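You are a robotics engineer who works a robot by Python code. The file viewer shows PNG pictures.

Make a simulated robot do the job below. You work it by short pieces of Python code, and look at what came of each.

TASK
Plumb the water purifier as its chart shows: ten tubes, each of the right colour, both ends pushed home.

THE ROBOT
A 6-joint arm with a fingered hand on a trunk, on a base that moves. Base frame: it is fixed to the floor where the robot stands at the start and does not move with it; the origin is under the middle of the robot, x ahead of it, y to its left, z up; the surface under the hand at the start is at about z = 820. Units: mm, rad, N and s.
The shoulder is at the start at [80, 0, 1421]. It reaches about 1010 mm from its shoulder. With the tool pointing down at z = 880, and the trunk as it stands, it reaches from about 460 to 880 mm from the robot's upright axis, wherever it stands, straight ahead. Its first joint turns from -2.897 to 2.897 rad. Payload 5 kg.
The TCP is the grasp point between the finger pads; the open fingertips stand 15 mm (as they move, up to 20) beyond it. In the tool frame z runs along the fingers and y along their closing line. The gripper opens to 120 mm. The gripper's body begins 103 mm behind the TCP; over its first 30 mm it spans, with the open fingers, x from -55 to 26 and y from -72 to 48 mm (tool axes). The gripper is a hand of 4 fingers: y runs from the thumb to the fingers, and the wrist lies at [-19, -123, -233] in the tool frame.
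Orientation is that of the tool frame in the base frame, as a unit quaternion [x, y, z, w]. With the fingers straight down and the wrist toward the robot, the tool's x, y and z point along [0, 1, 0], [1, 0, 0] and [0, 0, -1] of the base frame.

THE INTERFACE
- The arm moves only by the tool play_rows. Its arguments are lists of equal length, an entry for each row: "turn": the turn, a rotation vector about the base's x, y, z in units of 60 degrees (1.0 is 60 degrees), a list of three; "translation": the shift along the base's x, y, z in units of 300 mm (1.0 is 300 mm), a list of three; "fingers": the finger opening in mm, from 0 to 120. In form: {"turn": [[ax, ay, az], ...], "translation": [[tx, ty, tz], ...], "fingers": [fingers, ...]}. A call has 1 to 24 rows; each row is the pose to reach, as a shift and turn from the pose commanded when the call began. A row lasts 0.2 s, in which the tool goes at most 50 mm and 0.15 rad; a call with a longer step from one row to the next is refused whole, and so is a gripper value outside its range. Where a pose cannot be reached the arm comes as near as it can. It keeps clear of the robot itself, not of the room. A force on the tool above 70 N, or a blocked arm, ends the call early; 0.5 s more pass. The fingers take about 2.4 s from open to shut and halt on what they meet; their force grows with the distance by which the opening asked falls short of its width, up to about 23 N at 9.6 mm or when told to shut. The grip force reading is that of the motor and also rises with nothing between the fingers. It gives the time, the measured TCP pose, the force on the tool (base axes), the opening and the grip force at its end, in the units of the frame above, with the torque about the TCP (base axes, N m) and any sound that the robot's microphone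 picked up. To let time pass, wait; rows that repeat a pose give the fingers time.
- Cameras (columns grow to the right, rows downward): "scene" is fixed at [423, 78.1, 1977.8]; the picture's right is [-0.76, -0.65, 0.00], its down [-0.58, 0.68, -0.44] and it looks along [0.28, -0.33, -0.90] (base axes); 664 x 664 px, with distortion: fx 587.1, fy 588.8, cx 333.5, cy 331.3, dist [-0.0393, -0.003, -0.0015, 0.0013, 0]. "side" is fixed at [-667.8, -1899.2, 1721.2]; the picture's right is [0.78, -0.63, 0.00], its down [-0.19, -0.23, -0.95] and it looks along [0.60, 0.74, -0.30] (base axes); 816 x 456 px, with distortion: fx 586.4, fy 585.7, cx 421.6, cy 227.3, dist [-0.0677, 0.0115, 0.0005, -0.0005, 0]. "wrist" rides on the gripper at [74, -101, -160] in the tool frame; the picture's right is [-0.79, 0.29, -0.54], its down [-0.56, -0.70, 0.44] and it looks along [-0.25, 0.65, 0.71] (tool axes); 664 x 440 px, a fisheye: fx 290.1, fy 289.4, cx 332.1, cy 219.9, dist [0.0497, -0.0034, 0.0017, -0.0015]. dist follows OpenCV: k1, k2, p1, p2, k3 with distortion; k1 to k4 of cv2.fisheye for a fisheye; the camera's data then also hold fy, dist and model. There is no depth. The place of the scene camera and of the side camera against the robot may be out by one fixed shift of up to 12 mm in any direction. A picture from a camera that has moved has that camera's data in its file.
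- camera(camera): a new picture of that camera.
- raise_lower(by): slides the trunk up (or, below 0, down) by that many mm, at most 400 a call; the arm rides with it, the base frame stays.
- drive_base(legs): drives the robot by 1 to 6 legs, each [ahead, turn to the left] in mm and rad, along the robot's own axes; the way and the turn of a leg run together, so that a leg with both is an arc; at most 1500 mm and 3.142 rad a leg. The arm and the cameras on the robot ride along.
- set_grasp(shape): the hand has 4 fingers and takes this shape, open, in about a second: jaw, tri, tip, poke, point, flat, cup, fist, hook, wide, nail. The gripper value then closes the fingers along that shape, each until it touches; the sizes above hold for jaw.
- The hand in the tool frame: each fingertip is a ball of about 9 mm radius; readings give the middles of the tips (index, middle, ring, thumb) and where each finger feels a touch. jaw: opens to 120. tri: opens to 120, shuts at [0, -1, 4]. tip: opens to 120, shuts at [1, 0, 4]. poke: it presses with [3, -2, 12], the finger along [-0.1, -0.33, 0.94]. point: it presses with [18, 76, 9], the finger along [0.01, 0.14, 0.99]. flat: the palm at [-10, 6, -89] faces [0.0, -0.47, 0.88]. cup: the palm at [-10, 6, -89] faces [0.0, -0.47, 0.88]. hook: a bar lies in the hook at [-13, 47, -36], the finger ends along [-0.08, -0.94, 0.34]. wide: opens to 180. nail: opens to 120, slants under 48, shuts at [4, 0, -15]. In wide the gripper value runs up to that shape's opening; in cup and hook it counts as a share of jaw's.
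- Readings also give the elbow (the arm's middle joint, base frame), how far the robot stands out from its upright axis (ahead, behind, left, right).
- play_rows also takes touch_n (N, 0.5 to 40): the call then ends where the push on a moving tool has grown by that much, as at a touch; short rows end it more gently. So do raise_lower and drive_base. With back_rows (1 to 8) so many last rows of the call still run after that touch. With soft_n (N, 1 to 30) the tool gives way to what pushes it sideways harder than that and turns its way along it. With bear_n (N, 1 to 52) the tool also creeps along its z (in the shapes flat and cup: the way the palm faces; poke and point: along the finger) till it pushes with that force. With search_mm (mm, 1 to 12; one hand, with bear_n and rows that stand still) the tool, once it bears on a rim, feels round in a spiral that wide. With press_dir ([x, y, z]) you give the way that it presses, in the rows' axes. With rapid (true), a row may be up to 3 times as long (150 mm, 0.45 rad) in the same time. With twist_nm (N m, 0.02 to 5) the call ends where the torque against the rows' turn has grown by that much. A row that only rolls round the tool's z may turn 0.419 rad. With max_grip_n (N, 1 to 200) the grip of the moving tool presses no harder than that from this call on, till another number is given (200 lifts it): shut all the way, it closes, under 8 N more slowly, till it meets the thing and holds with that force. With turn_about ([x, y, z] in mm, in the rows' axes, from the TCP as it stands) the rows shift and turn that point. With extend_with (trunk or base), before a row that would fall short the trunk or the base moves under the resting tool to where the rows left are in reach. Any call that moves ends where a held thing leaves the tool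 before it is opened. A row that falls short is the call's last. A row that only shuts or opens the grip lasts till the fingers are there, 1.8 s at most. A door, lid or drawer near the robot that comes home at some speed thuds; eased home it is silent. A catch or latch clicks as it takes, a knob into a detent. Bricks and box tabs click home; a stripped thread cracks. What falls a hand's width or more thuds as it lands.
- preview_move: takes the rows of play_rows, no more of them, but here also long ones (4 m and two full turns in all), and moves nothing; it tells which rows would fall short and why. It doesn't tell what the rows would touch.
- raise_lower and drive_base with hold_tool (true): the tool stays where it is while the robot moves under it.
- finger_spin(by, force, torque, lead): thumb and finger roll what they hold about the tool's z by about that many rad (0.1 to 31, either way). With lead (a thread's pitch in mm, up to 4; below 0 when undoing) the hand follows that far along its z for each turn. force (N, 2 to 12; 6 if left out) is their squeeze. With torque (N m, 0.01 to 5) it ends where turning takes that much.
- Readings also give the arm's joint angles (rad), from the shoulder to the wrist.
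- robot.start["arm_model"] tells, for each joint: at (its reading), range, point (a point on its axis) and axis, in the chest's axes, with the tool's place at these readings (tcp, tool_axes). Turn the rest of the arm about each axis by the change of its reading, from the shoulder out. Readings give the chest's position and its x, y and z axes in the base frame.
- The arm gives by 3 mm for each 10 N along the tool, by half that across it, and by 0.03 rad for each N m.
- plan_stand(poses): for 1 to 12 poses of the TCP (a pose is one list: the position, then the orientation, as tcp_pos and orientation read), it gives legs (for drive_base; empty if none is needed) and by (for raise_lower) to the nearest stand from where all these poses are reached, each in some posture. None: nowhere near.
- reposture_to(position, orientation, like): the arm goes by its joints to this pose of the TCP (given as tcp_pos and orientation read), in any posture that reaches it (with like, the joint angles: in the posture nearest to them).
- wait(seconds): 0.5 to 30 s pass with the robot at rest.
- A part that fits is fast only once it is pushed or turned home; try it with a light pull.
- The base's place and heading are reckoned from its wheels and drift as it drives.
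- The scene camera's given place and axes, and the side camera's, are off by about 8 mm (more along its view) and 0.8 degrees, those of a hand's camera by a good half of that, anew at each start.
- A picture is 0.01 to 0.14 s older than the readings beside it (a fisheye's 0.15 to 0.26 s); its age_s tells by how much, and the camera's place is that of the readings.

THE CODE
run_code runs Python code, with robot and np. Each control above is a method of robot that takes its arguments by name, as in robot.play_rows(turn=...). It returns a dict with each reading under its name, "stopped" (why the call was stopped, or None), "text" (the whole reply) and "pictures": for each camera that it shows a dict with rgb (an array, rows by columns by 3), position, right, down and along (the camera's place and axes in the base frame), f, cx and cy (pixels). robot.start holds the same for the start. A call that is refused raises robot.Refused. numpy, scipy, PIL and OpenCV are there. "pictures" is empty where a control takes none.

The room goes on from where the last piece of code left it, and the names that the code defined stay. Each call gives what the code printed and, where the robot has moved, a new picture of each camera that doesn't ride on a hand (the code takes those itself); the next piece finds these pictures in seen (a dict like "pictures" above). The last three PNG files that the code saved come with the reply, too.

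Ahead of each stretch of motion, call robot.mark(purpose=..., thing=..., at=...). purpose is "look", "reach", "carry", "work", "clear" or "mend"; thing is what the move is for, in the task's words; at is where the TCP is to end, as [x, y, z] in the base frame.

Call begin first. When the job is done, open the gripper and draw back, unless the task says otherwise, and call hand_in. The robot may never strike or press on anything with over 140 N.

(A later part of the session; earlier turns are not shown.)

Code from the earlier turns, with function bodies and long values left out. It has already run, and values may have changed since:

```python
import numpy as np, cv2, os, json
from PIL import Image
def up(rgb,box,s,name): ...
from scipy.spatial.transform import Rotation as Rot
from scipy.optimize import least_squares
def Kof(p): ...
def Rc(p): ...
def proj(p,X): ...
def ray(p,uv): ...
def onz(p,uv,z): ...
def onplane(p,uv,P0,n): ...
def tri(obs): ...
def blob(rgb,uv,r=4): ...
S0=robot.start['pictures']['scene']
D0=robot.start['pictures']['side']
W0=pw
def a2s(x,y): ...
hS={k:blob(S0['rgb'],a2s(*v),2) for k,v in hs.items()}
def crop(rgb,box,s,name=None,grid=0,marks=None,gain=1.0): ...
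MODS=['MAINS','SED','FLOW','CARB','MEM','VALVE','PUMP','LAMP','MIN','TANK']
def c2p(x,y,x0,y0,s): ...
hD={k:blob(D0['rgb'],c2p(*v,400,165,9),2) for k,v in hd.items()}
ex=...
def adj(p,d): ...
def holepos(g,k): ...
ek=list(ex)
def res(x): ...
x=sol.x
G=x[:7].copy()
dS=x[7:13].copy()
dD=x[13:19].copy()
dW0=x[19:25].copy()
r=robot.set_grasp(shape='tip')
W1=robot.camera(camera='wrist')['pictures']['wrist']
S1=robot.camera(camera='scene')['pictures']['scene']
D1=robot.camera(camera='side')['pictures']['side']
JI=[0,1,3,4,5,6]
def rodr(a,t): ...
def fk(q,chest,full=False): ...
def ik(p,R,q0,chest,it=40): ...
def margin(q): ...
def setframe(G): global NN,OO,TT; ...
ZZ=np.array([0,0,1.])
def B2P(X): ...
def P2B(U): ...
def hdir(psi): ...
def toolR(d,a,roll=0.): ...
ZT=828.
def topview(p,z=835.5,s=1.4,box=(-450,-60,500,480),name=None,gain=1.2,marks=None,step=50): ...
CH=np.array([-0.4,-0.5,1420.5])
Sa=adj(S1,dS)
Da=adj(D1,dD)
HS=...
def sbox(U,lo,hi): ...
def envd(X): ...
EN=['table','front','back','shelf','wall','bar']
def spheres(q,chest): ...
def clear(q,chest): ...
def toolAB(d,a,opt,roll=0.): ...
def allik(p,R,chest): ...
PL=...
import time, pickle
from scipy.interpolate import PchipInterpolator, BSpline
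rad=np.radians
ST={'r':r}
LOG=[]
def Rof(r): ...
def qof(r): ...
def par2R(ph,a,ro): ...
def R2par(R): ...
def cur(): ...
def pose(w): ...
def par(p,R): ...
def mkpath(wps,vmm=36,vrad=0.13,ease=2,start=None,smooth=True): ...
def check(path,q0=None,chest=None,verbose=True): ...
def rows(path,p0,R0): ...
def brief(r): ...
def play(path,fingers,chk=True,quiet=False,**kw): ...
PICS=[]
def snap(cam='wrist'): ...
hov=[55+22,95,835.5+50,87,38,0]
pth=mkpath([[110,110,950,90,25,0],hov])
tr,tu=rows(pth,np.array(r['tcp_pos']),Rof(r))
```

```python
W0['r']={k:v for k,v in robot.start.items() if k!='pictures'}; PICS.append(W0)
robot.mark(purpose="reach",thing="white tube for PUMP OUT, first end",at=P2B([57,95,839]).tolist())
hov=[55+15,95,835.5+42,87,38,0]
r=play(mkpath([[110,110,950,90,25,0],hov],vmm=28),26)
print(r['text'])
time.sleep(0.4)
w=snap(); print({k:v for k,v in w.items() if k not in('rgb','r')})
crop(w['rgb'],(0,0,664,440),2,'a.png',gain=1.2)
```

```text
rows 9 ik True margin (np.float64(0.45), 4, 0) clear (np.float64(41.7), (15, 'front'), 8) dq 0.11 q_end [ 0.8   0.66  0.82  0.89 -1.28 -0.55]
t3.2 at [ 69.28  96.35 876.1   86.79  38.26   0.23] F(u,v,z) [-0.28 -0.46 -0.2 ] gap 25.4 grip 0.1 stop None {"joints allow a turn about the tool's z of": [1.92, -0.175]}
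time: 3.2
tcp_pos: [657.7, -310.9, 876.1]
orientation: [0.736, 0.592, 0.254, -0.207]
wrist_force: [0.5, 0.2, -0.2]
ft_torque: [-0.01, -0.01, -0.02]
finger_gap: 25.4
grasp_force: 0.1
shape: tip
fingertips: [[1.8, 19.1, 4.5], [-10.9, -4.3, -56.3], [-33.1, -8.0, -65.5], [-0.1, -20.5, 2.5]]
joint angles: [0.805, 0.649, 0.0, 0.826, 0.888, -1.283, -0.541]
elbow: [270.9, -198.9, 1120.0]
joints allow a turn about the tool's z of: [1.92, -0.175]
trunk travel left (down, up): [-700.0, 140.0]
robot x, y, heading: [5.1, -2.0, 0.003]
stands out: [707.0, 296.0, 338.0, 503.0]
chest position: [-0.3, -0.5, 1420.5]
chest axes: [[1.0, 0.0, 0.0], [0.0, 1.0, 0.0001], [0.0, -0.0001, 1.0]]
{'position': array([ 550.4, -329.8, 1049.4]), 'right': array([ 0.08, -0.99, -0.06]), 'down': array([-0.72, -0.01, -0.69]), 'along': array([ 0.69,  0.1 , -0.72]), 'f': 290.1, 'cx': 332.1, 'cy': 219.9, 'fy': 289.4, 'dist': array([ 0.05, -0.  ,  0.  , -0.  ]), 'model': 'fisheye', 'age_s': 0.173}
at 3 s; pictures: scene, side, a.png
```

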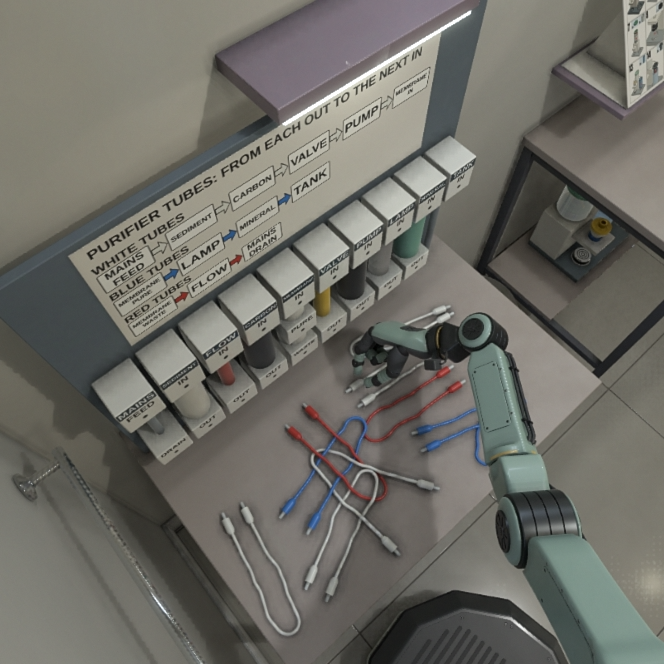

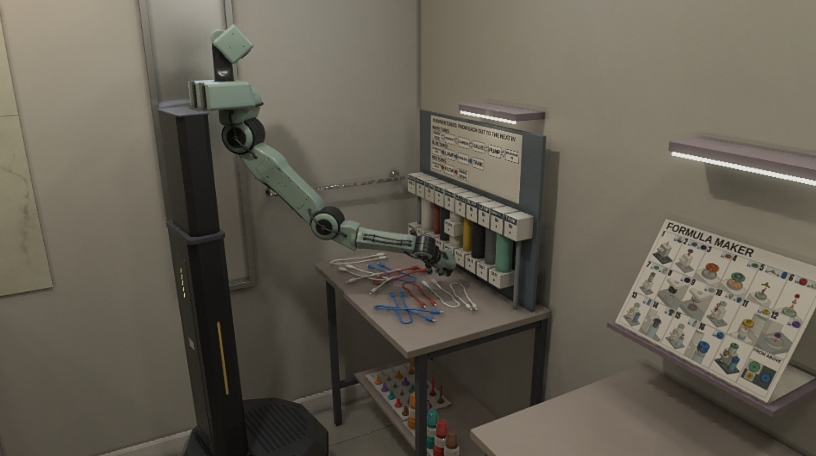

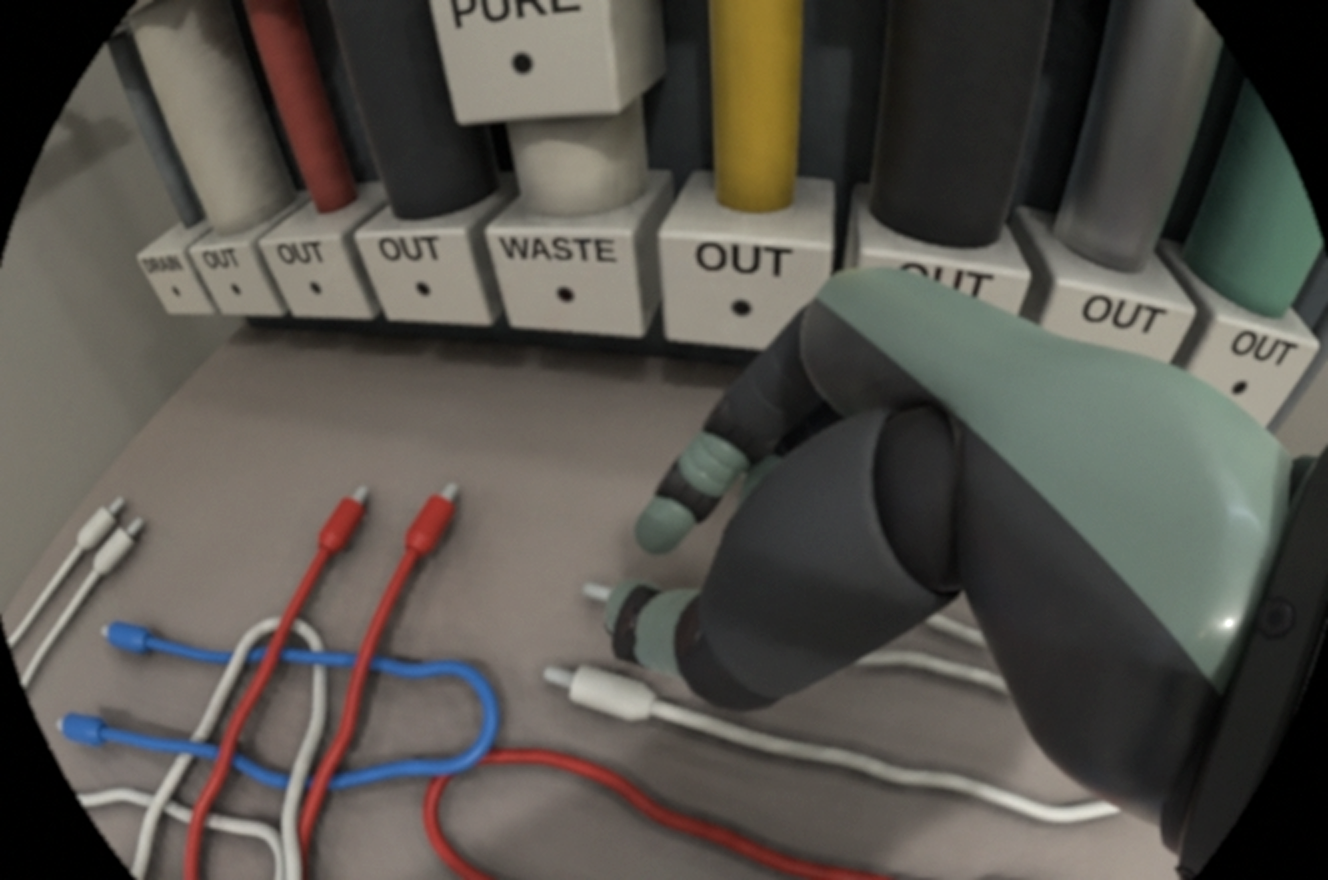

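```python
ALLH=[m+'_T' for m in MODS]+[m+'_B' for m in MODS[:-1]]+['MEM_M']
# nominal camera mount
def toolpose(p):
    return np.array(p['r']['tcp_pos']),Rof(p['r'])
for p in PICS:
    t,R=toolpose(p); print(R.T@(p['position']-t), (Rc(p)@R).round(4).ravel()*100)
RCT=Rot.from_matrix([Rc(p)@toolpose(p)[1] for p in PICS]).mean().as_matrix()   # tool->cam
PCT=np.mean([toolpose(p)[1].T@(p['position']-toolpose(p)[0]) for p in PICS],0)
def tp(p):
    R=Rc(p).T@RCT; return np.array(p['r']['tcp_pos']),R
def wadj(p,d):
    R=tp(p)[1]; return adj(p,np.r_[R@d[:3],R@d[3:6]])
R0_=tp(W0)[1]; dW=np.r_[R0_.T@dW0[:3],R0_.T@dW0[3:]]
def subblob(p,uv,r):
    g=p['rgb'].astype(float).mean(2); c=np.array(uv,float); R=int(np.ceil(r))+1
    for it in range(4):
        u,v=np.round(c).astype(int)
        if u-R<0 or v-R<0 or u+R>=g.shape[1] or v+R>=g.shape[0]: return None
        w=g[v-R:v+R+1,u-R:u+R+1]; yy,xx=np.mgrid[-R:R+1,-R:R+1]; rr=np.hypot(xx+u-c[0],yy+v-c[1])
        ring=w[(rr>r-1.2)&(rr<=r+.5)]; bg=np.median(ring); lo=w[rr<=r].min()
        m=np.clip((bg-w)/(bg-lo+1e-6)-0.2,0,0.6)*(rr<=r)
        if m.sum()==0: return None
        c=np.array([u+(m*xx).sum()/m.sum(),v+(m*yy).sum()/m.sum()])
    return c,(bg-lo)/bg,ring.std()/bg,bg,m.sum()/0.6
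def findholes(p,keys=None,show=None):
    pa=wadj(p,dW); out={}
    for k in (keys or ALLH):
        X=HP(k); d=X-pa['position']; dist=np.linalg.norm(d)
        if d@pa['along']<0.2*dist or d@NN<0.3*dist: continue
        uv=proj(pa,X)[0]; rp=4.2*300/dist
        b=subblob(p,uv,rp*1.35+2)
        if b is None: continue
        c,con,sd,bg,area=b
        if con>0.45 and sd<0.09 and bg>70 and np.linalg.norm(c-uv)<5: out[k]=c
    p['holes']=out
    if show: crop(p['rgb'],(0,0,664,440),2,show,marks=list(out.values()),gain=1.2)
    return {k:(v-proj(pa,HP(k))[0]).round(1) for k,v in out.items()}
def HP(k): return holepos(G,k)
print(findholes(W0)); print(findholes(w,show='a.png'))
def tips(p): 
    t,R=tp(p); return t+np.array(p['r']['fingertips'])@R.T
crop(w['rgb'],(260,220,380,370),8,'b.png',grid=10,gain=1.4,marks=list(proj(wadj(w,dW),tips(w))))
print(proj(wadj(w,dW),tips(w)))
```

```text
[  74.29 -101.39 -160.8 ] [-78.93  28.6  -54.34 -55.84 -70.23  44.15 -25.54  65.19  71.4 ]
[  74.63 -101.5  -161.34] [-78.79  28.94 -54.35 -56.2  -69.88  44.26 -25.17  65.42  71.32]
{'PUMP_T': array([-0. ,  0.1]), 'LAMP_T': array([0., 0.]), 'FLOW_B': array([0.1, 0.1]), 'CARB_B': array([-0.,  0.]), 'MEM_B': array([-0.1, -0. ]), 'VALVE_B': array([-0.1, -0.1]), 'PUMP_B': array([-0.,  0.]), 'MEM_M': array([0., 0.])}
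{'MAINS_B': array([ 1.3, -2.1]), 'SED_B': array([ 1.5, -2.3]), 'FLOW_B': array([ 1.8, -2.5]), 'CARB_B': array([ 2.3, -2.8]), 'MEM_B': array([ 3.1, -2.9]), 'VALVE_B': array([ 3.9, -2.9]), 'MIN_B': array([ 4.2, -1.9])}
[[334.79 261.5 ]
 [400.5  269.61]
 [437.85 288.63]
 [321.62 308.64]]
at 3 s; pictures: a.png, b.png
```

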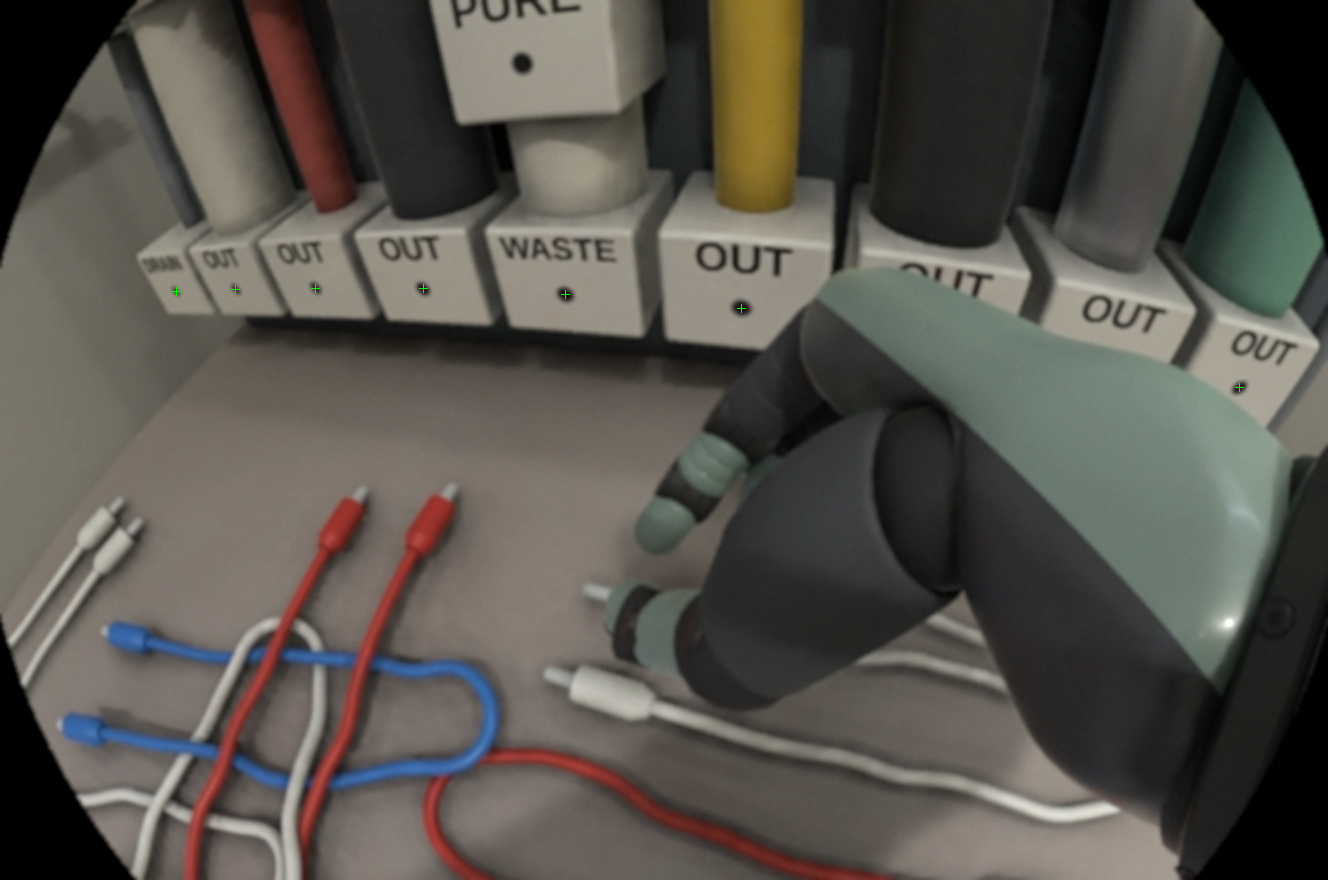

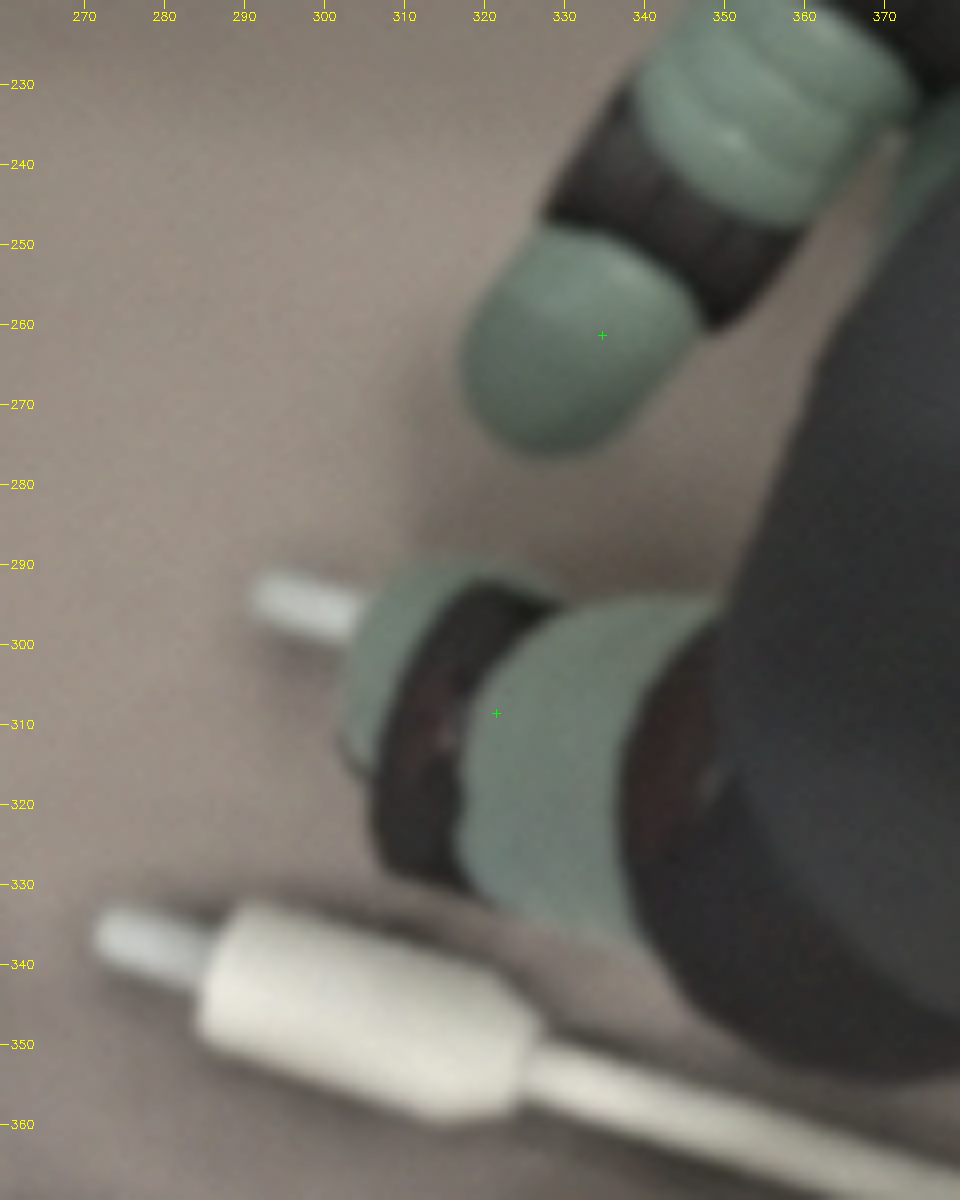

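```python
t_,R_=toolpose(W0); RCT=Rc(W0)@R_; PCT=R_.T@(W0['position']-t_)
def tp(p):
    R=Rc(p).T@RCT; return p['position']-R@PCT,R
w['holes']['MEM_M']=subblob(w,c2p(522,63,0,0,2),9)[0]
w['idx']=np.array([329.5,264.5])
for k in ex:
    if 'W' in ex[k]: ex[k][0]=ex[k].pop('W')
ex['W2b'][1]=c2p(362,1012,260,220,8); ex['R2a'][1]=c2p(431,523,0,0,2); ex['R2b'][1]=c2p(342,523,0,0,2)
ex['B3a'][1]=c2p(128,637,0,0,2); ex['B3b'][1]=c2p(83,729,0,0,2); ex['W5a'][1]=c2p(114,552,0,0,2); ex['W5b'][1]=c2p(98,527,0,0,2)
XE={k:x[25+3*i:28+3*i].copy() for i,k in enumerate(ek)}
TOUCH=[]
def bundle(verbose=True,useidx=True,sp=0.4,sr=0.0012):
    global G,dS,dD,dW,XE
    ps=[i for i,p in enumerate(PICS) if len(p.get('holes',{}))>0]
    n0=25; n1=n0+3*len(ek)
    def res(x):
        g=x[:7]; cs={'S':adj(S0,x[7:13]),'D':adj(D0,x[13:19])}; r=[]
        for j,i in enumerate(ps):
            e=x[n1+6*j:n1+6*j+6]; cs[i]=adj(wadj(PICS[i],x[19:25]),e); r.append(e/[sp,sp,sp,sr,sr,sr])
            h=PICS[i]['holes']; r.append(((proj(cs[i],[holepos(g,k) for k in h])-np.array(list(h.values())))/.2).ravel())
            if useidx and 'idx' in PICS[i]: r.append((proj(wadj(PICS[i],x[19:25]),tips(PICS[i])[0])[0]-PICS[i]['idx'])/2.5)
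        for c,h in (('S',hS),('D',hD)):
            r.append(((proj(cs[c],[holepos(g,k) for k in h])-np.array(list(h.values())))/.2).ravel())
        for i,k in enumerate(ek):
            X=x[n0+3*i:n0+3+3*i]
            for c,uv in ex[k].items(): r.append((proj(cs[c],X)[0]-uv)/(0.5 if c in ('S','D') else 1.))
        r+= [x[7:10]/9,x[10:13]/0.009,x[13:16]/9,x[16:19]/0.009,x[19:22]/3,x[22:25]/0.005]
        return np.concatenate(r)
    x0=np.r_[G,dS,dD,dW,np.concatenate([XE[k] for k in ek]),np.zeros(6*len(ps))]
    sol=least_squares(res,x0,x_scale='jac',loss='soft_l1',f_scale=2.); x=sol.x
    G=x[:7].copy(); dS=x[7:13].copy(); dD=x[13:19].copy(); dW=x[19:25].copy(); XE={k:x[n0+3*i:n0+3+3*i].copy() for i,k in enumerate(ek)}
    if verbose:
        sd=np.sqrt(np.diag(np.linalg.inv(sol.jac.T@sol.jac))); u=[1,1,1,57.3,57.3,57.3]
        print('cost',sol.cost,len(sol.fun),'G',G,round(G[2],4),'sd',sd[:7],'MEM_B in panel frame',B2P(HP('MEM_B')))
        print('dS',dS*u,'dD',dD*u); print('dW',dW*u,'sd',sd[19:25]*u)
        print('pic errs',(x[n1:].reshape(-1,6)*u))
bundle(useidx=False); print(proj(wadj(w,dW),tips(w)))
bundle(); print(proj(wadj(w,dW),tips(w)))
for k in ek: print(k,B2P(XE[k]))
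print(par(*tp(w)))
```

```text
cost 25.473270145754956 228 G [ 761.45 -262.38   -0.16   76.43  914.88 1014.05 1113.63] -0.162 sd [3.12 1.1  0.   0.3  1.67 1.46 1.33] MEM_B in panel frame [  4.98   1.58 914.88]
dS [-17.6   -6.37  -8.62  -0.56  -0.5   -0.47] dD [-6.85  7.18  6.17 -0.52  0.19  0.15]
dW [-3.79  1.21  1.75  0.41  0.04  0.12] sd [1.31 2.82 1.3  0.12 0.06 0.16]
pic errs [[-0.03 -0.07  0.09 -0.02 -0.02 -0.03]
 [ 0.07  0.07 -0.08  0.03  0.01  0.05]]
[[332.37 254.39]
 [398.08 260.52]
 [436.12 279.83]
 [318.93 301.44]]
cost 28.79527816964175 230 G [ 767.73 -263.     -0.16   76.46  913.61 1012.82 1112.42] -0.1628 sd [3.27 1.01 0.   0.3  1.81 1.61 1.49] MEM_B in panel frame [  4.6   -4.73 913.61]
dS [-11.23  -6.57  -9.52  -0.56  -0.5   -0.52] dD [-3.15  7.14  5.19 -0.52  0.18  0.09]
dW [-4.04  7.27  3.12  0.37  0.03  0.15] sd [1.21 2.95 1.44 0.12 0.06 0.16]
pic errs [[-0.1  -0.21  0.11 -0.03 -0.02 -0.04]
 [ 0.12  0.21 -0.11  0.03  0.01  0.05]]
[[330.53 260.15]
 [397.67 268.37]
 [436.74 288.1 ]
 [316.61 308.88]]
R1a [215.84 188.95 833.33]
R1b [210.31 228.02 832.92]
B1a [ 97.39 250.57 834.36]
B1b [ 87.94 285.95 833.65]
W2a [ 59.23  91.87 835.37]
W2b [ 56.38 131.19 835.63]
R2a [-49.96  75.49 837.29]
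R2b [-103.17   85.64  833.5 ]
W5a [-269.93  151.    832.09]
W5b [-309.83  142.98  831.59]
W3a [ 22.6  330.57 833.85]
W3b [-104.46  363.67  834.17]
W4a [-246.9   310.09  831.69]
W4b [-231.51  349.76  832.34]
B3a [-202.95  190.02  832.19]
B3b [-183.57  243.47  841.4 ]
B2b [318.12 264.7  832.07]
[ 68.99  95.82 877.2   86.98  38.28  -0.02]
at 3 s; pictures: none, as the robot has not moved
```

```python
S2=snap('scene'); D2=snap('side')
T=tips(w); ca=w['position']
ims=[]
for p,T_,c_ in ((S2,T,w['position']),(S1,tips(W0)*0+ (np.array([570.8,-430.4,977.6])+np.array([[0.3, 64.3, 5.2], [-12.1, -3.8, -49.9], [-33.5, -7.9, -62.5], [-0.5, -69.2, 2.0]])@Rof(robot.start).T),W0['position'])):
    m=proj(adj(p,dS),np.r_[T_,[c_]]); c=m[[0,3]].mean(0); print(m)
    ims.append(crop(p['rgb'],(c[0]-40,c[1]-40,c[0]+40,c[1]+40),9,grid=10,gain=1.4,marks=list(m)))
Image.fromarray(np.hstack(ims)).save('a.png')
ims=[]
for p,T_,c_ in ((D2,T,w['position']),(D1,np.array([570.8,-430.4,977.6])+np.array([[0.3, 64.3, 5.2], [-12.1, -3.8, -49.9], [-33.5, -7.9, -62.5], [-0.5, -69.2, 2.0]])@Rof(robot.start).T,W0['position'])):
    m=proj(adj(p,dD),np.r_[T_,[c_]]); c=m[[0,3]].mean(0); print(m)
    ims.append(crop(p['rgb'],(c[0]-30,c[1]-30,c[0]+30,c[1]+30),12,grid=10,gain=1.8,marks=list(m)))
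Image.fromarray(np.hstack(ims)).save('b.png')
W1['r']=LOG and dict(robot.start); W1['r']['fingertips']=[[0.3, 64.3, 5.2], [-12.1, -3.8, -49.9], [-33.5, -7.9, -62.5], [-0.5, -69.2, 2.0]]
m=proj(wadj(W1,dW),tips(W1)); print(m)
Image.fromarray(np.hstack([crop(W1['rgb'],(m[i,0]-40,m[i,1]-40,m[i,0]+40,m[i,1]+40),9,grid=10,gain=1.5,marks=list(m)) for i in (0,3)])).save('c.png')
```

```text
[[354.57 369.82]
 [381.56 356.82]
 [391.45 352.97]
 [368.06 383.45]
 [423.01 366.1 ]]
[[412.68 319.07]
 [450.69 321.48]
 [460.59 311.42]
 [471.17 358.9 ]
 [483.4  362.1 ]]
[[437.98 271.  ]
 [438.58 266.49]
 [440.64 270.41]
 [429.09 272.91]
 [414.78 235.71]]
[[450.72 258.47]
 [438.64 249.01]
 [441.83 247.5 ]
 [421.76 266.34]
 [400.84 217.79]]
[[347.56 217.69]
 [391.28 272.44]
 [432.99 289.84]
 [290.99 380.89]]
at 3 s; pictures: a.png, b.png, c.png
```

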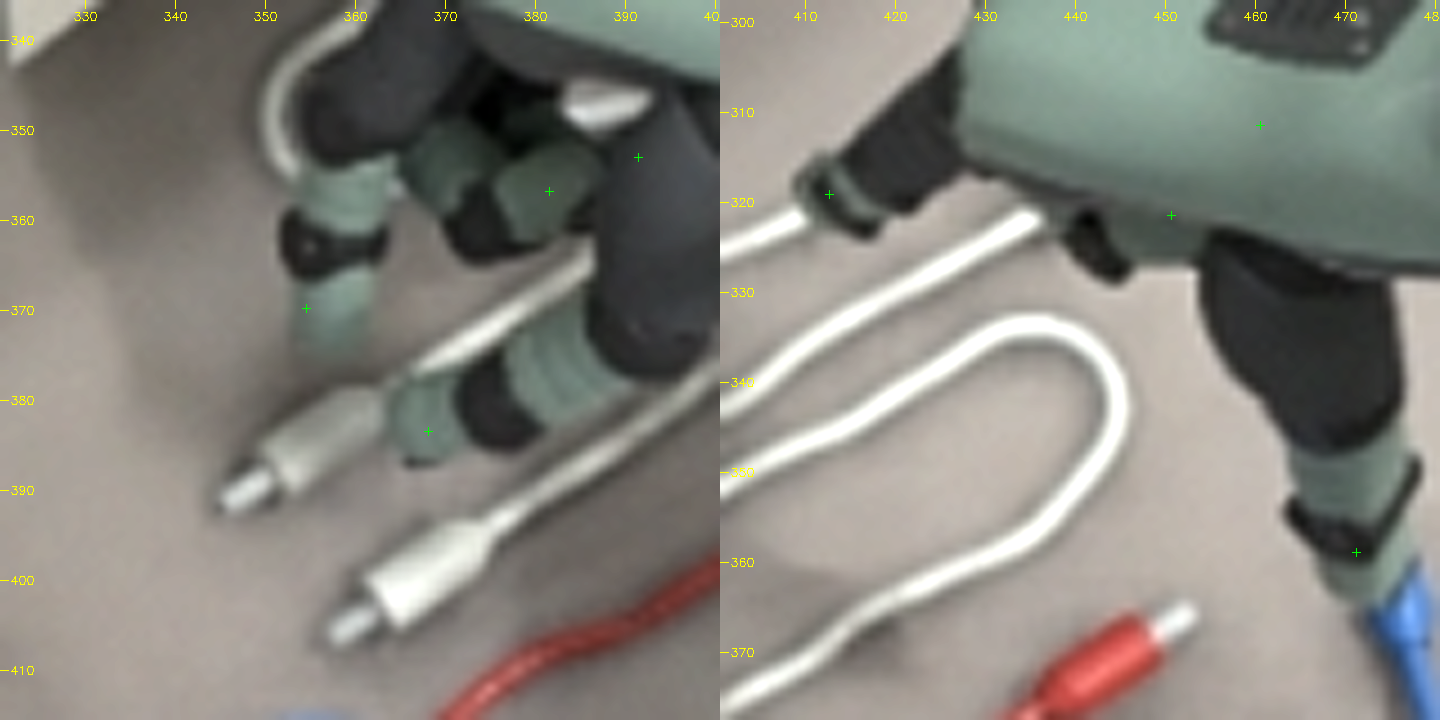

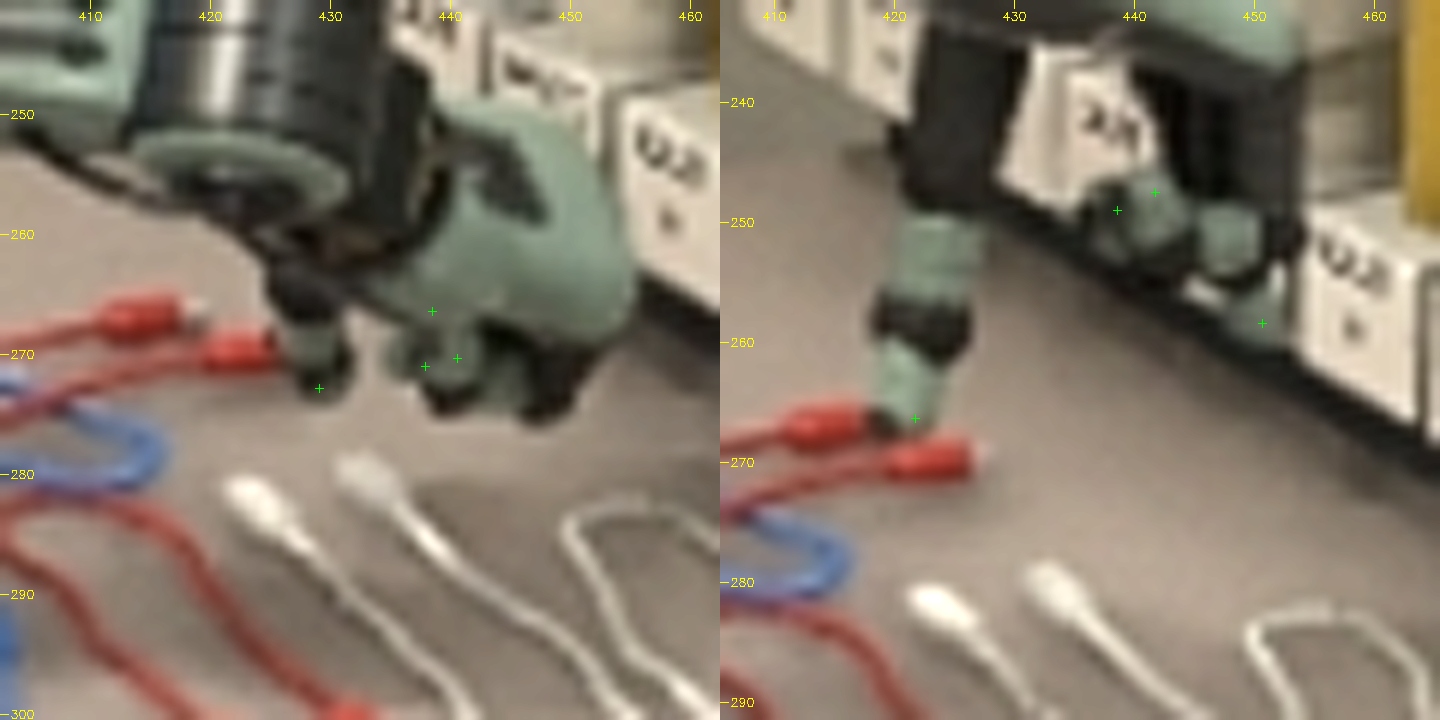

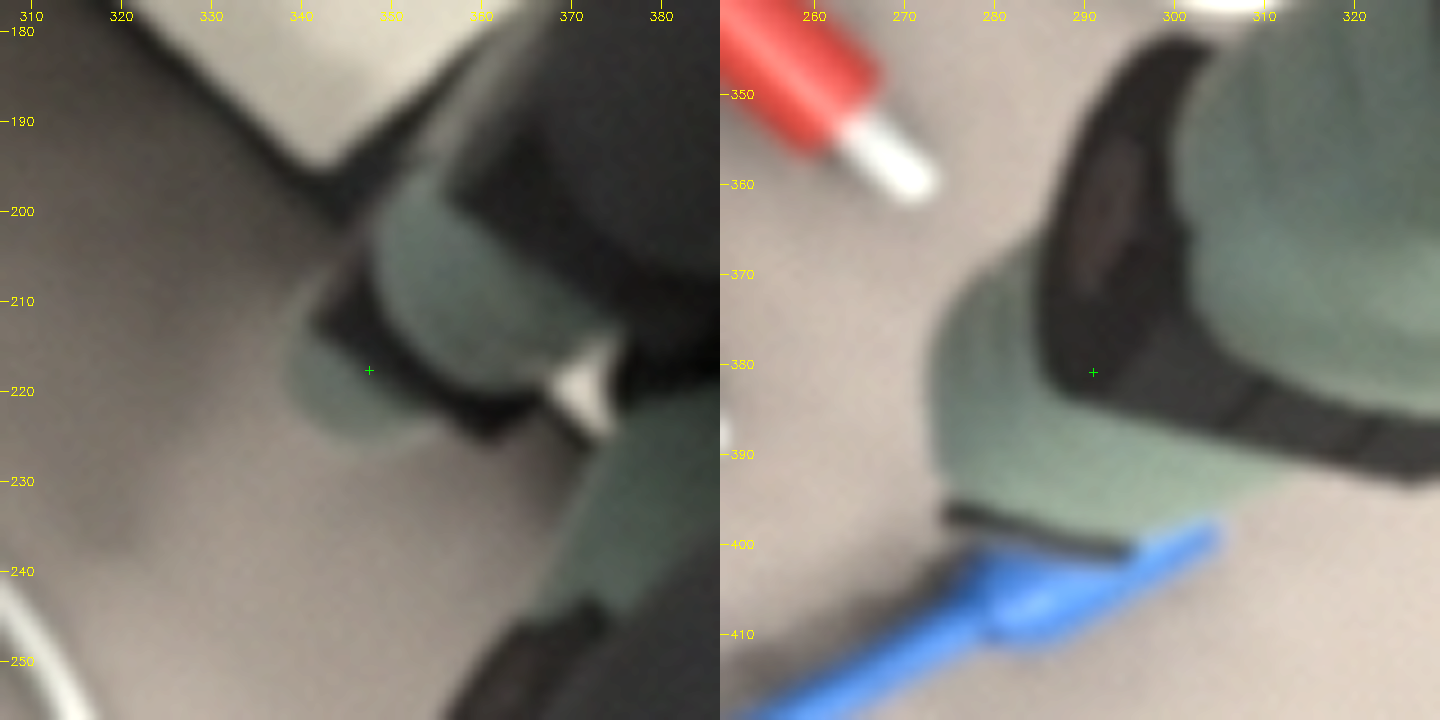

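```python
from scipy.ndimage import map_coordinates, gaussian_filter
TIPOBS=[(W1,0,np.array([347.5,217.5])),(W1,3,np.array([290.5,382.5])),(w,0,np.array([330,263.5])),(w,3,np.array([317.5,304.5]))]
TIPS_S=[(tips(w)[0],np.array([357,371.])),(tips(w)[3],np.array([368,382.5]))]
def bundle(verbose=True,sp=0.4,sr=0.0012,last=14):
    global G,dS,dD,dW,XE
    ps=[i for i,p in enumerate(PICS) if len(p.get('holes',{}))>0]
    if len(ps)>last+2: ps=ps[:2]+[ps[2:][int(j)] for j in np.linspace(0,len(ps)-3,last).round()]
    n0=25; n1=n0+3*len(ek)
    def res(x):
        g=x[:7]; cs={'S':adj(S0,x[7:13]),'D':adj(D0,x[13:19])}; r=[]
        for j,i in enumerate(ps):
            e=x[n1+6*j:n1+6*j+6]; cs[i]=adj(wadj(PICS[i],x[19:25]),e); r.append(e/[sp,sp,sp,sr,sr,sr])
            h=PICS[i]['holes']; r.append(((proj(cs[i],[holepos(g,k) for k in h])-np.array(list(h.values())))/.2).ravel())
        for p,i,uv in TIPOBS: r.append((proj(wadj(p,x[19:25]),tips(p)[i])[0]-uv)/2.5)
        for X,uv in TIPS_S: r.append((proj(cs['S'],X)[0]-uv)/1.2)
        for c,h in (('S',hS),('D',hD)):
            r.append(((proj(cs[c],[holepos(g,k) for k in h])-np.array(list(h.values())))/.2).ravel())
        for i,k in enumerate(ek):
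            X=x[n0+3*i:n0+3+3*i]
            for c,uv in ex[k].items(): r.append((proj(cs[c],X)[0]-uv)/(0.5 if c in ('S','D') else 1.))
        r+= [x[7:10]/9,x[10:13]/0.009,x[13:16]/9,x[16:19]/0.009,x[19:22]/4,x[22:25]/0.005]
        return np.concatenate(r)
    x0=np.r_[G,dS,dD,dW,np.concatenate([XE[k] for k in ek]),np.zeros(6*len(ps))]
    sol=least_squares(res,x0,x_scale='jac',loss='soft_l1',f_scale=2.,max_nfev=12); x=sol.x
    G=x[:7].copy(); dS=x[7:13].copy(); dD=x[13:19].copy(); dW=x[19:25].copy(); XE={k:x[n0+3*i:n0+3+3*i].copy() for i,k in enumerate(ek)}
    if verbose:
        sd=np.sqrt(np.diag(np.linalg.inv(sol.jac.T@sol.jac))); u=[1,1,1,57.3,57.3,57.3]
        print('cost',sol.cost,len(sol.fun),'G',G,round(G[2],4),'sd',sd[:7],'MEM_B in panel frame',B2P(HP('MEM_B')))
        print('dS',dS*u,'dD',dD*u); print('dW',dW*u,'sd',sd[19:25]*u)
        print('pic errs rms',np.sqrt(((x[n1:].reshape(-1,6)*u)**2).mean(0)))
bundle()
print({k:B2P(XE[k]).round(1) for k in ek})
# plug model: origin at the body's front face (shoulder), axis d toward the stem tip
DIM=dict(rs=3.5,ls=12.5,rb=8.,lb=25.,lt=7.,rt=4.5,rc=3.2)
def prof(D=None):
    D=D or DIM
    return [[(D['ls'],D['rs']-1.),(D['ls']-1.5,D['rs']),(0,D['rs'])],[(0,D['rb']),(-D['lb'],D['rb']),(-D['lb']-D['lt'],D['rt'])],[(-D['lb']-D['lt'],D['rc']),(-D['lb']-D['lt']-10,D['rc'])]]
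from scipy.spatial import ConvexHull
def frame(d):
    e1=np.cross(d,ZZ if abs(d[2])<0.95 else TT); e1/=np.linalg.norm(e1); return e1,np.cross(e1,d)
def plugpts(c,d,L,e=None):
    e1,e2=frame(d); return c+L[:,0:1]*d+L[:,1:2]*e1+L[:,2:3]*e2
def contour(pa,c,d,D=None,step=1.5):
    th=np.linspace(0,2*np.pi,40,endpoint=False); hulls=[]
    for part in prof(D):
        L=np.concatenate([np.c_[np.full(40,s),r*np.cos(th),r*np.sin(th)] for s,r in part]); uv=proj(pa,plugpts(c,d,L)); h=ConvexHull(uv); hulls.append((L,uv,h))
    outL=[];outN=[];outP=[]
    for j,(L,uv,h) in enumerate(hulls):
        vs=h.vertices; acc=0
        for a,b in zip(vs,np.roll(vs,-1)):
            e=uv[b]-uv[a]; l=np.linalg.norm(e); n=np.array([e[1],-e[0]])/l
            while acc<l:
                t=acc/l; q=uv[a]+t*e; Lq=L[a]+t*(L[b]-L[a]); acc+=step
                if any(k!=j and (hh.equations[:,:2]@q+hh.equations[:,2]).max()<0.7 for k,(_,_,hh) in enumerate(hulls)): continue
                if j==2 and abs(L[a,0]-L[b,0])<1: continue
                outL.append(Lq); outN.append(n); outP.append(j)
            acc-=l
    return np.array(outL),np.array(outN),np.array(outP)
def edges(img,uv,n,R):
    s=np.arange(-R-1,R+1.01,0.25); P=uv[:,None]+s[None,:,None]*n[:,None]
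    V=np.stack([map_coordinates(img[...,ch],[P[...,1],P[...,0]],order=1,mode='nearest') for ch in range(3)],-1)
    g=np.linalg.norm(V[:,8:]-V[:,:-8],axis=-1); ss=s[4:-4]
    gw=g*np.exp(-0.5*(ss/(R*0.9))**2); j=gw.argmax(1); off=[]
    for i,k in enumerate(j):
        lo=max(0,k-5); hi=min(len(ss),k+6); ww=np.clip(g[i,lo:hi]-0.7*g[i,k],0,None); off.append((ww*ss[lo:hi]).sum()/(ww.sum()+1e-9))
    return np.array(off),g[np.arange(len(j)),j]
def handmask(p):
    rgb=gaussian_filter(p['rgb'].astype(float),(0.7,0.7,0)); R,Gc,B=rgb[...,0],rgb[...,1],rgb[...,2]
    m=((Gc>R*1.06)&(Gc>B*1.02))|(rgb.max(2)<62)
    m=cv2.morphologyEx(m.astype(np.uint8),cv2.MORPH_OPEN,np.ones((5,5),np.uint8))
    return cv2.dilate(m,np.ones((5,5),np.uint8))>0
def fitplug(pa,model,x0,prior,Rs=(5,4,3,2,2),mask=None,dims=False):
    img=gaussian_filter(pa['rgb'].astype(float),(0.5,0.5,0)); x=np.array(x0,float)
    for R in Rs:
        c,d=model(x); L,n,part=contour(pa,c,d); uv=proj(pa,plugpts(c,d,L))
        keep=np.ones(len(uv),bool)
        if mask is not None: keep=map_coordinates(mask.astype(float),[uv[:,1],uv[:,0]],order=0,mode='nearest')<0.5
        L,n,part,uv=L[keep],n[keep],part[keep],uv[keep]
        off,g=edges(img,uv,n,R); tgt=uv+off[:,None]*n; wt=np.clip((g-8)/30,0,1)*np.where(part==2,0.5,1)
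        f=lambda x:np.r_[wt*((proj(pa,plugpts(*model(x),L))-tgt)*n).sum(1)/1.0,prior(x)]
        sol=least_squares(f,x,loss='cauchy',f_scale=0.8 if R<=3 else 1.5); x=sol.x
    e=((proj(pa,plugpts(*model(x),L))-tgt)*n).sum(1)
    return x,dict(L=L,n=n,part=part,tgt=tgt,e=e,wt=wt,rms=np.sqrt((wt*np.minimum(e*e,4)).sum()/wt.sum()),sd=np.sqrt(np.diag(np.linalg.pinv(sol.jac.T@sol.jac))))
def overlay(pa,c,d,half=42,s=7,name=None,gain=1.3,marks=None,ctr=None):
    L,n,part=contour(pa,c,d,step=2.); uv=proj(pa,plugpts(c,d,L)); m=np.round(proj(pa,c-8*d)[0] if ctr is None else ctr).astype(int)
    im=crop(pa['rgb'],(m[0]-half,m[1]-half,m[0]+half,m[1]+half),s,gain=gain,marks=marks,grid=20)
    for q in uv: cv2.circle(im,tuple(np.round((q-m+half+.5)*s-.5).astype(int).tolist()),1,(255,0,255),-1)
    if name: Image.fromarray(im).save(name)
    return im
def dirv(ps,el): return hdir(rad(ps))*np.cos(rad(el))+ZZ*np.sin(rad(el))
ZP=833.5
def tmodel(x): return P2B(x[:3]),dirv(x[3],x[4])
def fittable(pa,u,v,ps,z=None,sz=0.5,sel=2.,mask=True,Rs=(5,4,3,2,2)):
    z=ZP if z is None else z
    return fitplug(pa,tmodel,[u,v,z,ps,0],lambda x:np.array([(x[2]-z)/sz*2,x[4]/sel*2]),Rs=Rs,mask=handmask(pa) if mask else None)
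wa=wadj(w,dW); ims=[]
for pa,u,v,ps in ((wa,41,131,87),(wadj(W0,dW),230,190,-96),(wadj(W0,dW),224,229,-96),(wadj(W0,dW),74,281,73)):
    xf,inf=fittable(pa,u,v,ps); print(xf,inf['rms'],[round(np.median(inf['e'][inf['part']==j]),2) for j in range(3)])
    ims.append(overlay(pa,*tmodel(xf),half=36,s=9))
Image.fromarray(np.vstack([np.hstack(ims[:2]),np.hstack(ims[2:])])).save('a.png')
```

```text
cost 30.501931897649502 240 G [ 768.71 -262.87   -0.16   76.59  912.49 1011.87 1111.6 ] -0.1626 sd [1.46 0.78 0.   0.28 1.45 1.27 1.18] MEM_B in panel frame [  4.32  -5.68 912.49]
dS [-11.05  -5.89  -8.92  -0.57  -0.51  -0.51] dD [-3.9   4.3   5.22 -0.52  0.18  0.11]
dW [-4.41  7.82  3.93  0.38  0.04  0.14] sd [0.91 1.14 1.07 0.11 0.06 0.16]
pic errs rms [0.13 0.08 0.15 0.02 0.02 0.04]
{'R1a': array([216. , 188.3, 832.1]), 'R1b': array([210.4, 227.4, 831.7]), 'B1a': array([ 97.3, 250. , 833.1]), 'B1b': array([ 87.9, 285.4, 832.3]), 'W2a': array([ 59.1,  91.1, 834.1]), 'W2b': array([ 56.2, 130.5, 834.4]), 'R2a': array([-50.3,  74.7, 836. ]), 'R2b': array([-103.6,   84.9,  832.2]), 'W5a': array([-270.6,  150.4,  830.8]), 'W5b': array([-310.6,  142.3,  830.3]), 'W3a': array([ 22.4, 330.2, 832.5]), 'W3b': array([-104.9,  363.3,  832.9]), 'W4a': array([-247.5,  309.7,  830.4]), 'W4b': array([-232.1,  349.4,  831.1]), 'B3a': array([-203.5,  189.4,  830.9]), 'B3b': array([-184.1,  243. ,  840.1]), 'B2b': array([318.4, 264.1, 830.8])}
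[ 36.41 121.89 810.37  85.53   0.02] 0.47312402170444223 [np.float64(0.48), np.float64(0.1), np.float64(0.11)]
[228.37 190.18 833.47 -97.24   0.13] 0.7515387905379439 [np.float64(0.54), np.float64(0.72), np.float64(0.38)]
[ 222.    229.23  833.49 -100.02    0.05] 0.779948277683205 [np.float64(0.66), np.float64(0.34), np.float64(-1.06)]
[ 74.46 281.36 833.45  73.25   0.07] 0.8484861803056573 [np.float64(0.55), np.float64(0.95), np.float64(0.57)]
at 3 s; pictures: a.png
```

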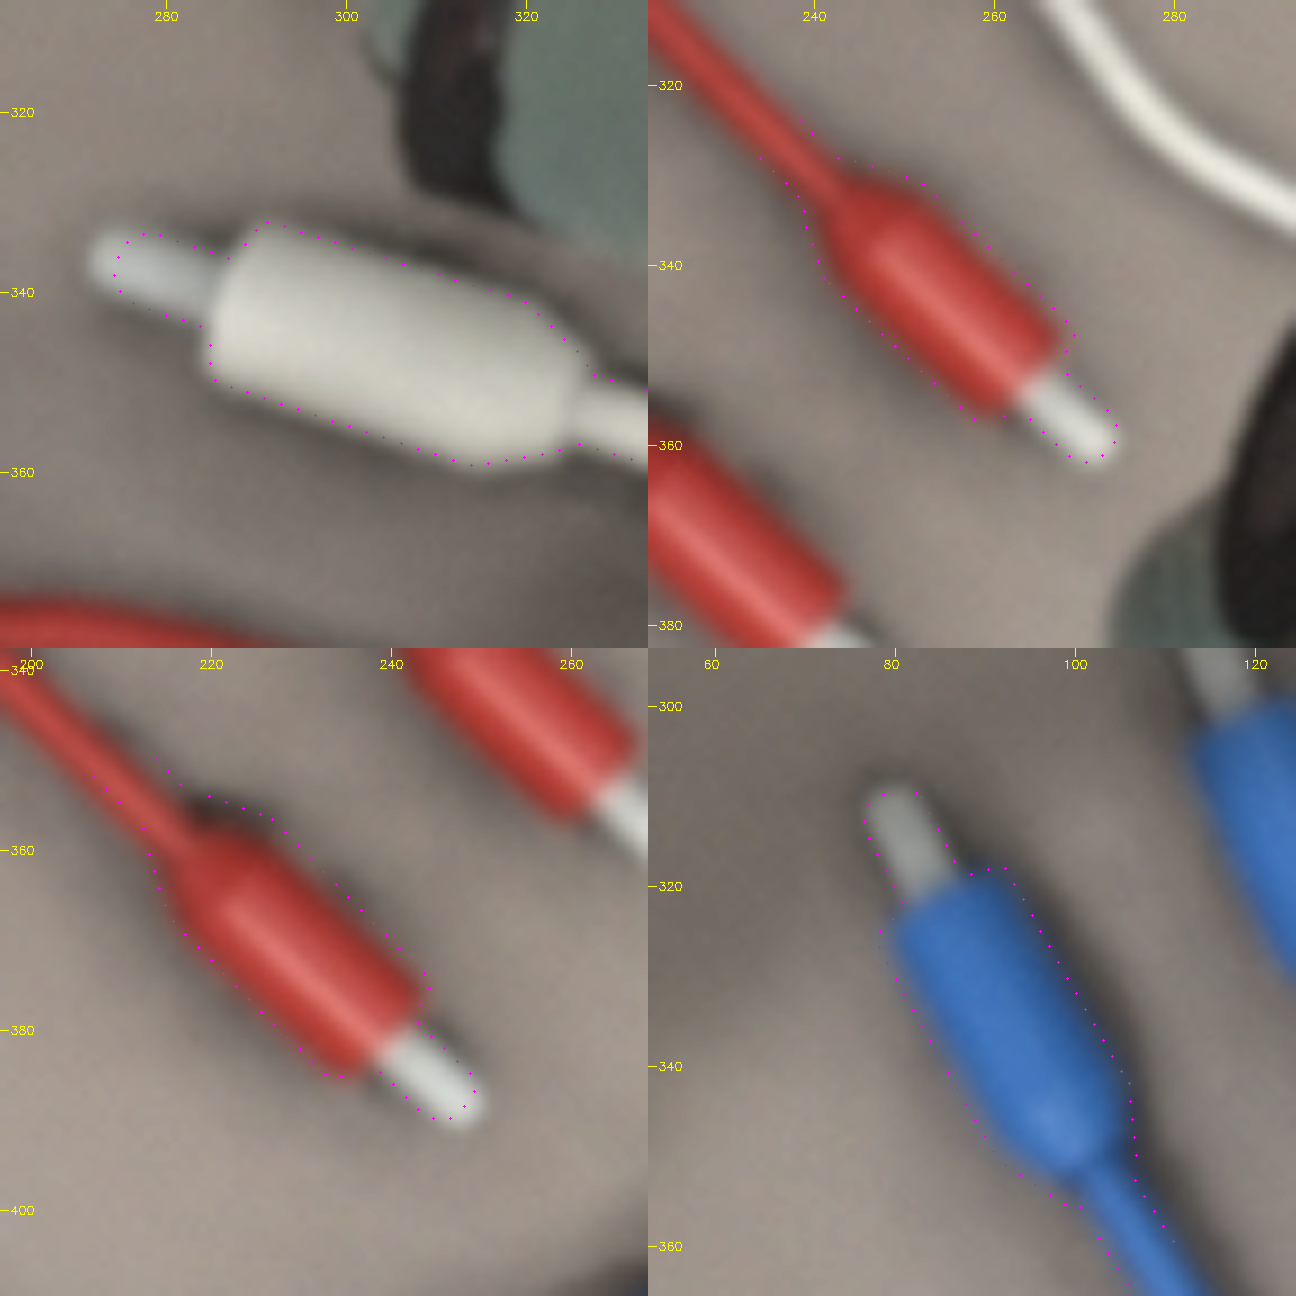

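```python
def feat(img,col):
    s=img.sum(-1)+30
    if col=='r': return (img[...,0]-img[...,1])/s*400
    if col=='b': return (img[...,2]-img[...,0])/s*400
    return img.mean(-1)
def edges(F,uv,n,R,signed=True):
    s=np.arange(-R-1,R+1.01,0.25); P=uv[:,None]+s[None,:,None]*n[:,None]
    V=map_coordinates(F,[P[...,1],P[...,0]],order=1,mode='nearest')
    g=V[:,:-8]-V[:,8:]; ss=s[4:-4]
    g=np.clip(g,0,None) if signed else np.abs(g)
    gw=g*np.exp(-0.5*(ss/(R*0.9))**2); j=gw.argmax(1); off=[]
    for i,k in enumerate(j):
        lo=max(0,k-5); hi=min(len(ss),k+6); ww=np.clip(g[i,lo:hi]-0.7*g[i,k],0,None); off.append((ww*ss[lo:hi]).sum()/(ww.sum()+1e-9))
    return np.array(off),g[np.arange(len(j)),j]
def fitplug(pa,model,x0,prior,col='w',Rs=(5,4,3,2,2),mask=None,signed=True,parts=(1,1,.5)):
    img=gaussian_filter(pa['rgb'].astype(float),(0.5,0.5,0)); x=np.array(x0,float); Fw=feat(img,'w'); Fc=feat(img,col)
    for R in Rs:
        c,d=model(x); L,n,part=contour(pa,c,d); uv=proj(pa,plugpts(c,d,L))
        keep=np.ones(len(uv),bool)
        if mask is not None: keep=map_coordinates(mask.astype(float),[uv[:,1],uv[:,0]],order=0,mode='nearest')<0.5
        L,n,part,uv=L[keep],n[keep],part[keep],uv[keep]
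        off,g=edges(Fw,uv,n,R,signed)
        if col!='w':
            o2,g2=edges(Fc,uv,n,R); off=np.where(part>0,o2,off); g=np.where(part>0,g2,g)
        tgt=uv+off[:,None]*n; wt=np.clip((g-5)/20,0,1)*np.array(parts)[part]; rw=np.ones(len(wt))
        for it in range(3):
            f=lambda x:np.r_[rw*wt*((proj(pa,plugpts(*model(x),L))-tgt)*n).sum(1)/1.0,prior(x)]
            sol=least_squares(f,x); x=sol.x
            e=((proj(pa,plugpts(*model(x),L))-tgt)*n).sum(1); rw=1/np.sqrt(1+(e/(0.7 if R<=3 else 1.5))**2)
    return x,dict(L=L,n=n,part=part,tgt=tgt,e=e,wt=wt,rms=round(float(np.sqrt((wt*np.minimum(e*e,4)).sum()/wt.sum())),2),sd=np.sqrt(np.diag(np.linalg.pinv(sol.jac.T@sol.jac))))
ZP=832.5
def fittable(pa,u,v,ps,col='w',z=None,sz=0.5,sel=1.,mask=True,Rs=(5,4,3,2,2)):
    z=ZP if z is None else z
    return fitplug(pa,tmodel,[u,v,z,ps,0],lambda x:np.array([(x[2]-z)/sz*2,x[4]/sel*2]),col=col,Rs=Rs,mask=handmask(pa) if mask else None)
DIM=dict(rs=3.0,ls=13.5,rb=7.2,lb=22.5,lt=6.5,rt=4.0,rc=2.9)
ims=[]
for pa,u,v,ps,col in ((wa,43,131,87,'w'),(wadj(W0,dW),230,190,-96,'r'),(wadj(W0,dW),224,229,-96,'r'),(wadj(W0,dW),74,281,73,'b')):
    xf,inf=fittable(pa,u,v,ps,col); L=inf['L']; e=inf['e']; P=inf['part']
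    print(xf,inf['rms'],'side',[round(np.median(e[(P==j)&(L[:,0]<11)&(np.abs(L[:,0])>1)&((j!=1)|(L[:,0]>-21))]),2) for j in range(3)],'tip',np.median(e[L[:,0]>13]).round(2),'taper',np.median(e[(P==1)&(L[:,0]<-24)]).round(2),'face',np.median(e[(P==1)&(L[:,0]>-.1)]).round(2))
    ims.append(overlay(pa,*tmodel(xf),half=36,s=7))
Image.fromarray(np.vstack([np.hstack(ims[:2]),np.hstack(ims[2:])])).save('a.png')
```

```text
[ 43.13 128.5  832.5   85.52  -0.01] 0.36 side [np.float64(0.32), np.float64(0.12), np.float64(0.1)] tip -0.13 taper -0.35 face -0.29
[227.42 190.16 832.49 -97.51   0.01] 0.3 side [np.float64(0.4), np.float64(0.2), np.float64(-0.16)] tip -0.61 taper 0.0 face 0.32
[222.13 229.34 832.5  -97.82   0.01] 0.29 side [np.float64(0.29), np.float64(0.14), np.float64(-0.4)] tip -0.38 taper -0.12 face 0.05
[ 75.32 281.44 832.52  74.04  -0.03] 0.38 side [np.float64(0.15), np.float64(-0.22), np.float64(-0.54)] tip -0.13 taper -0.63 face -0.54
at 3 s; pictures: a.png
```

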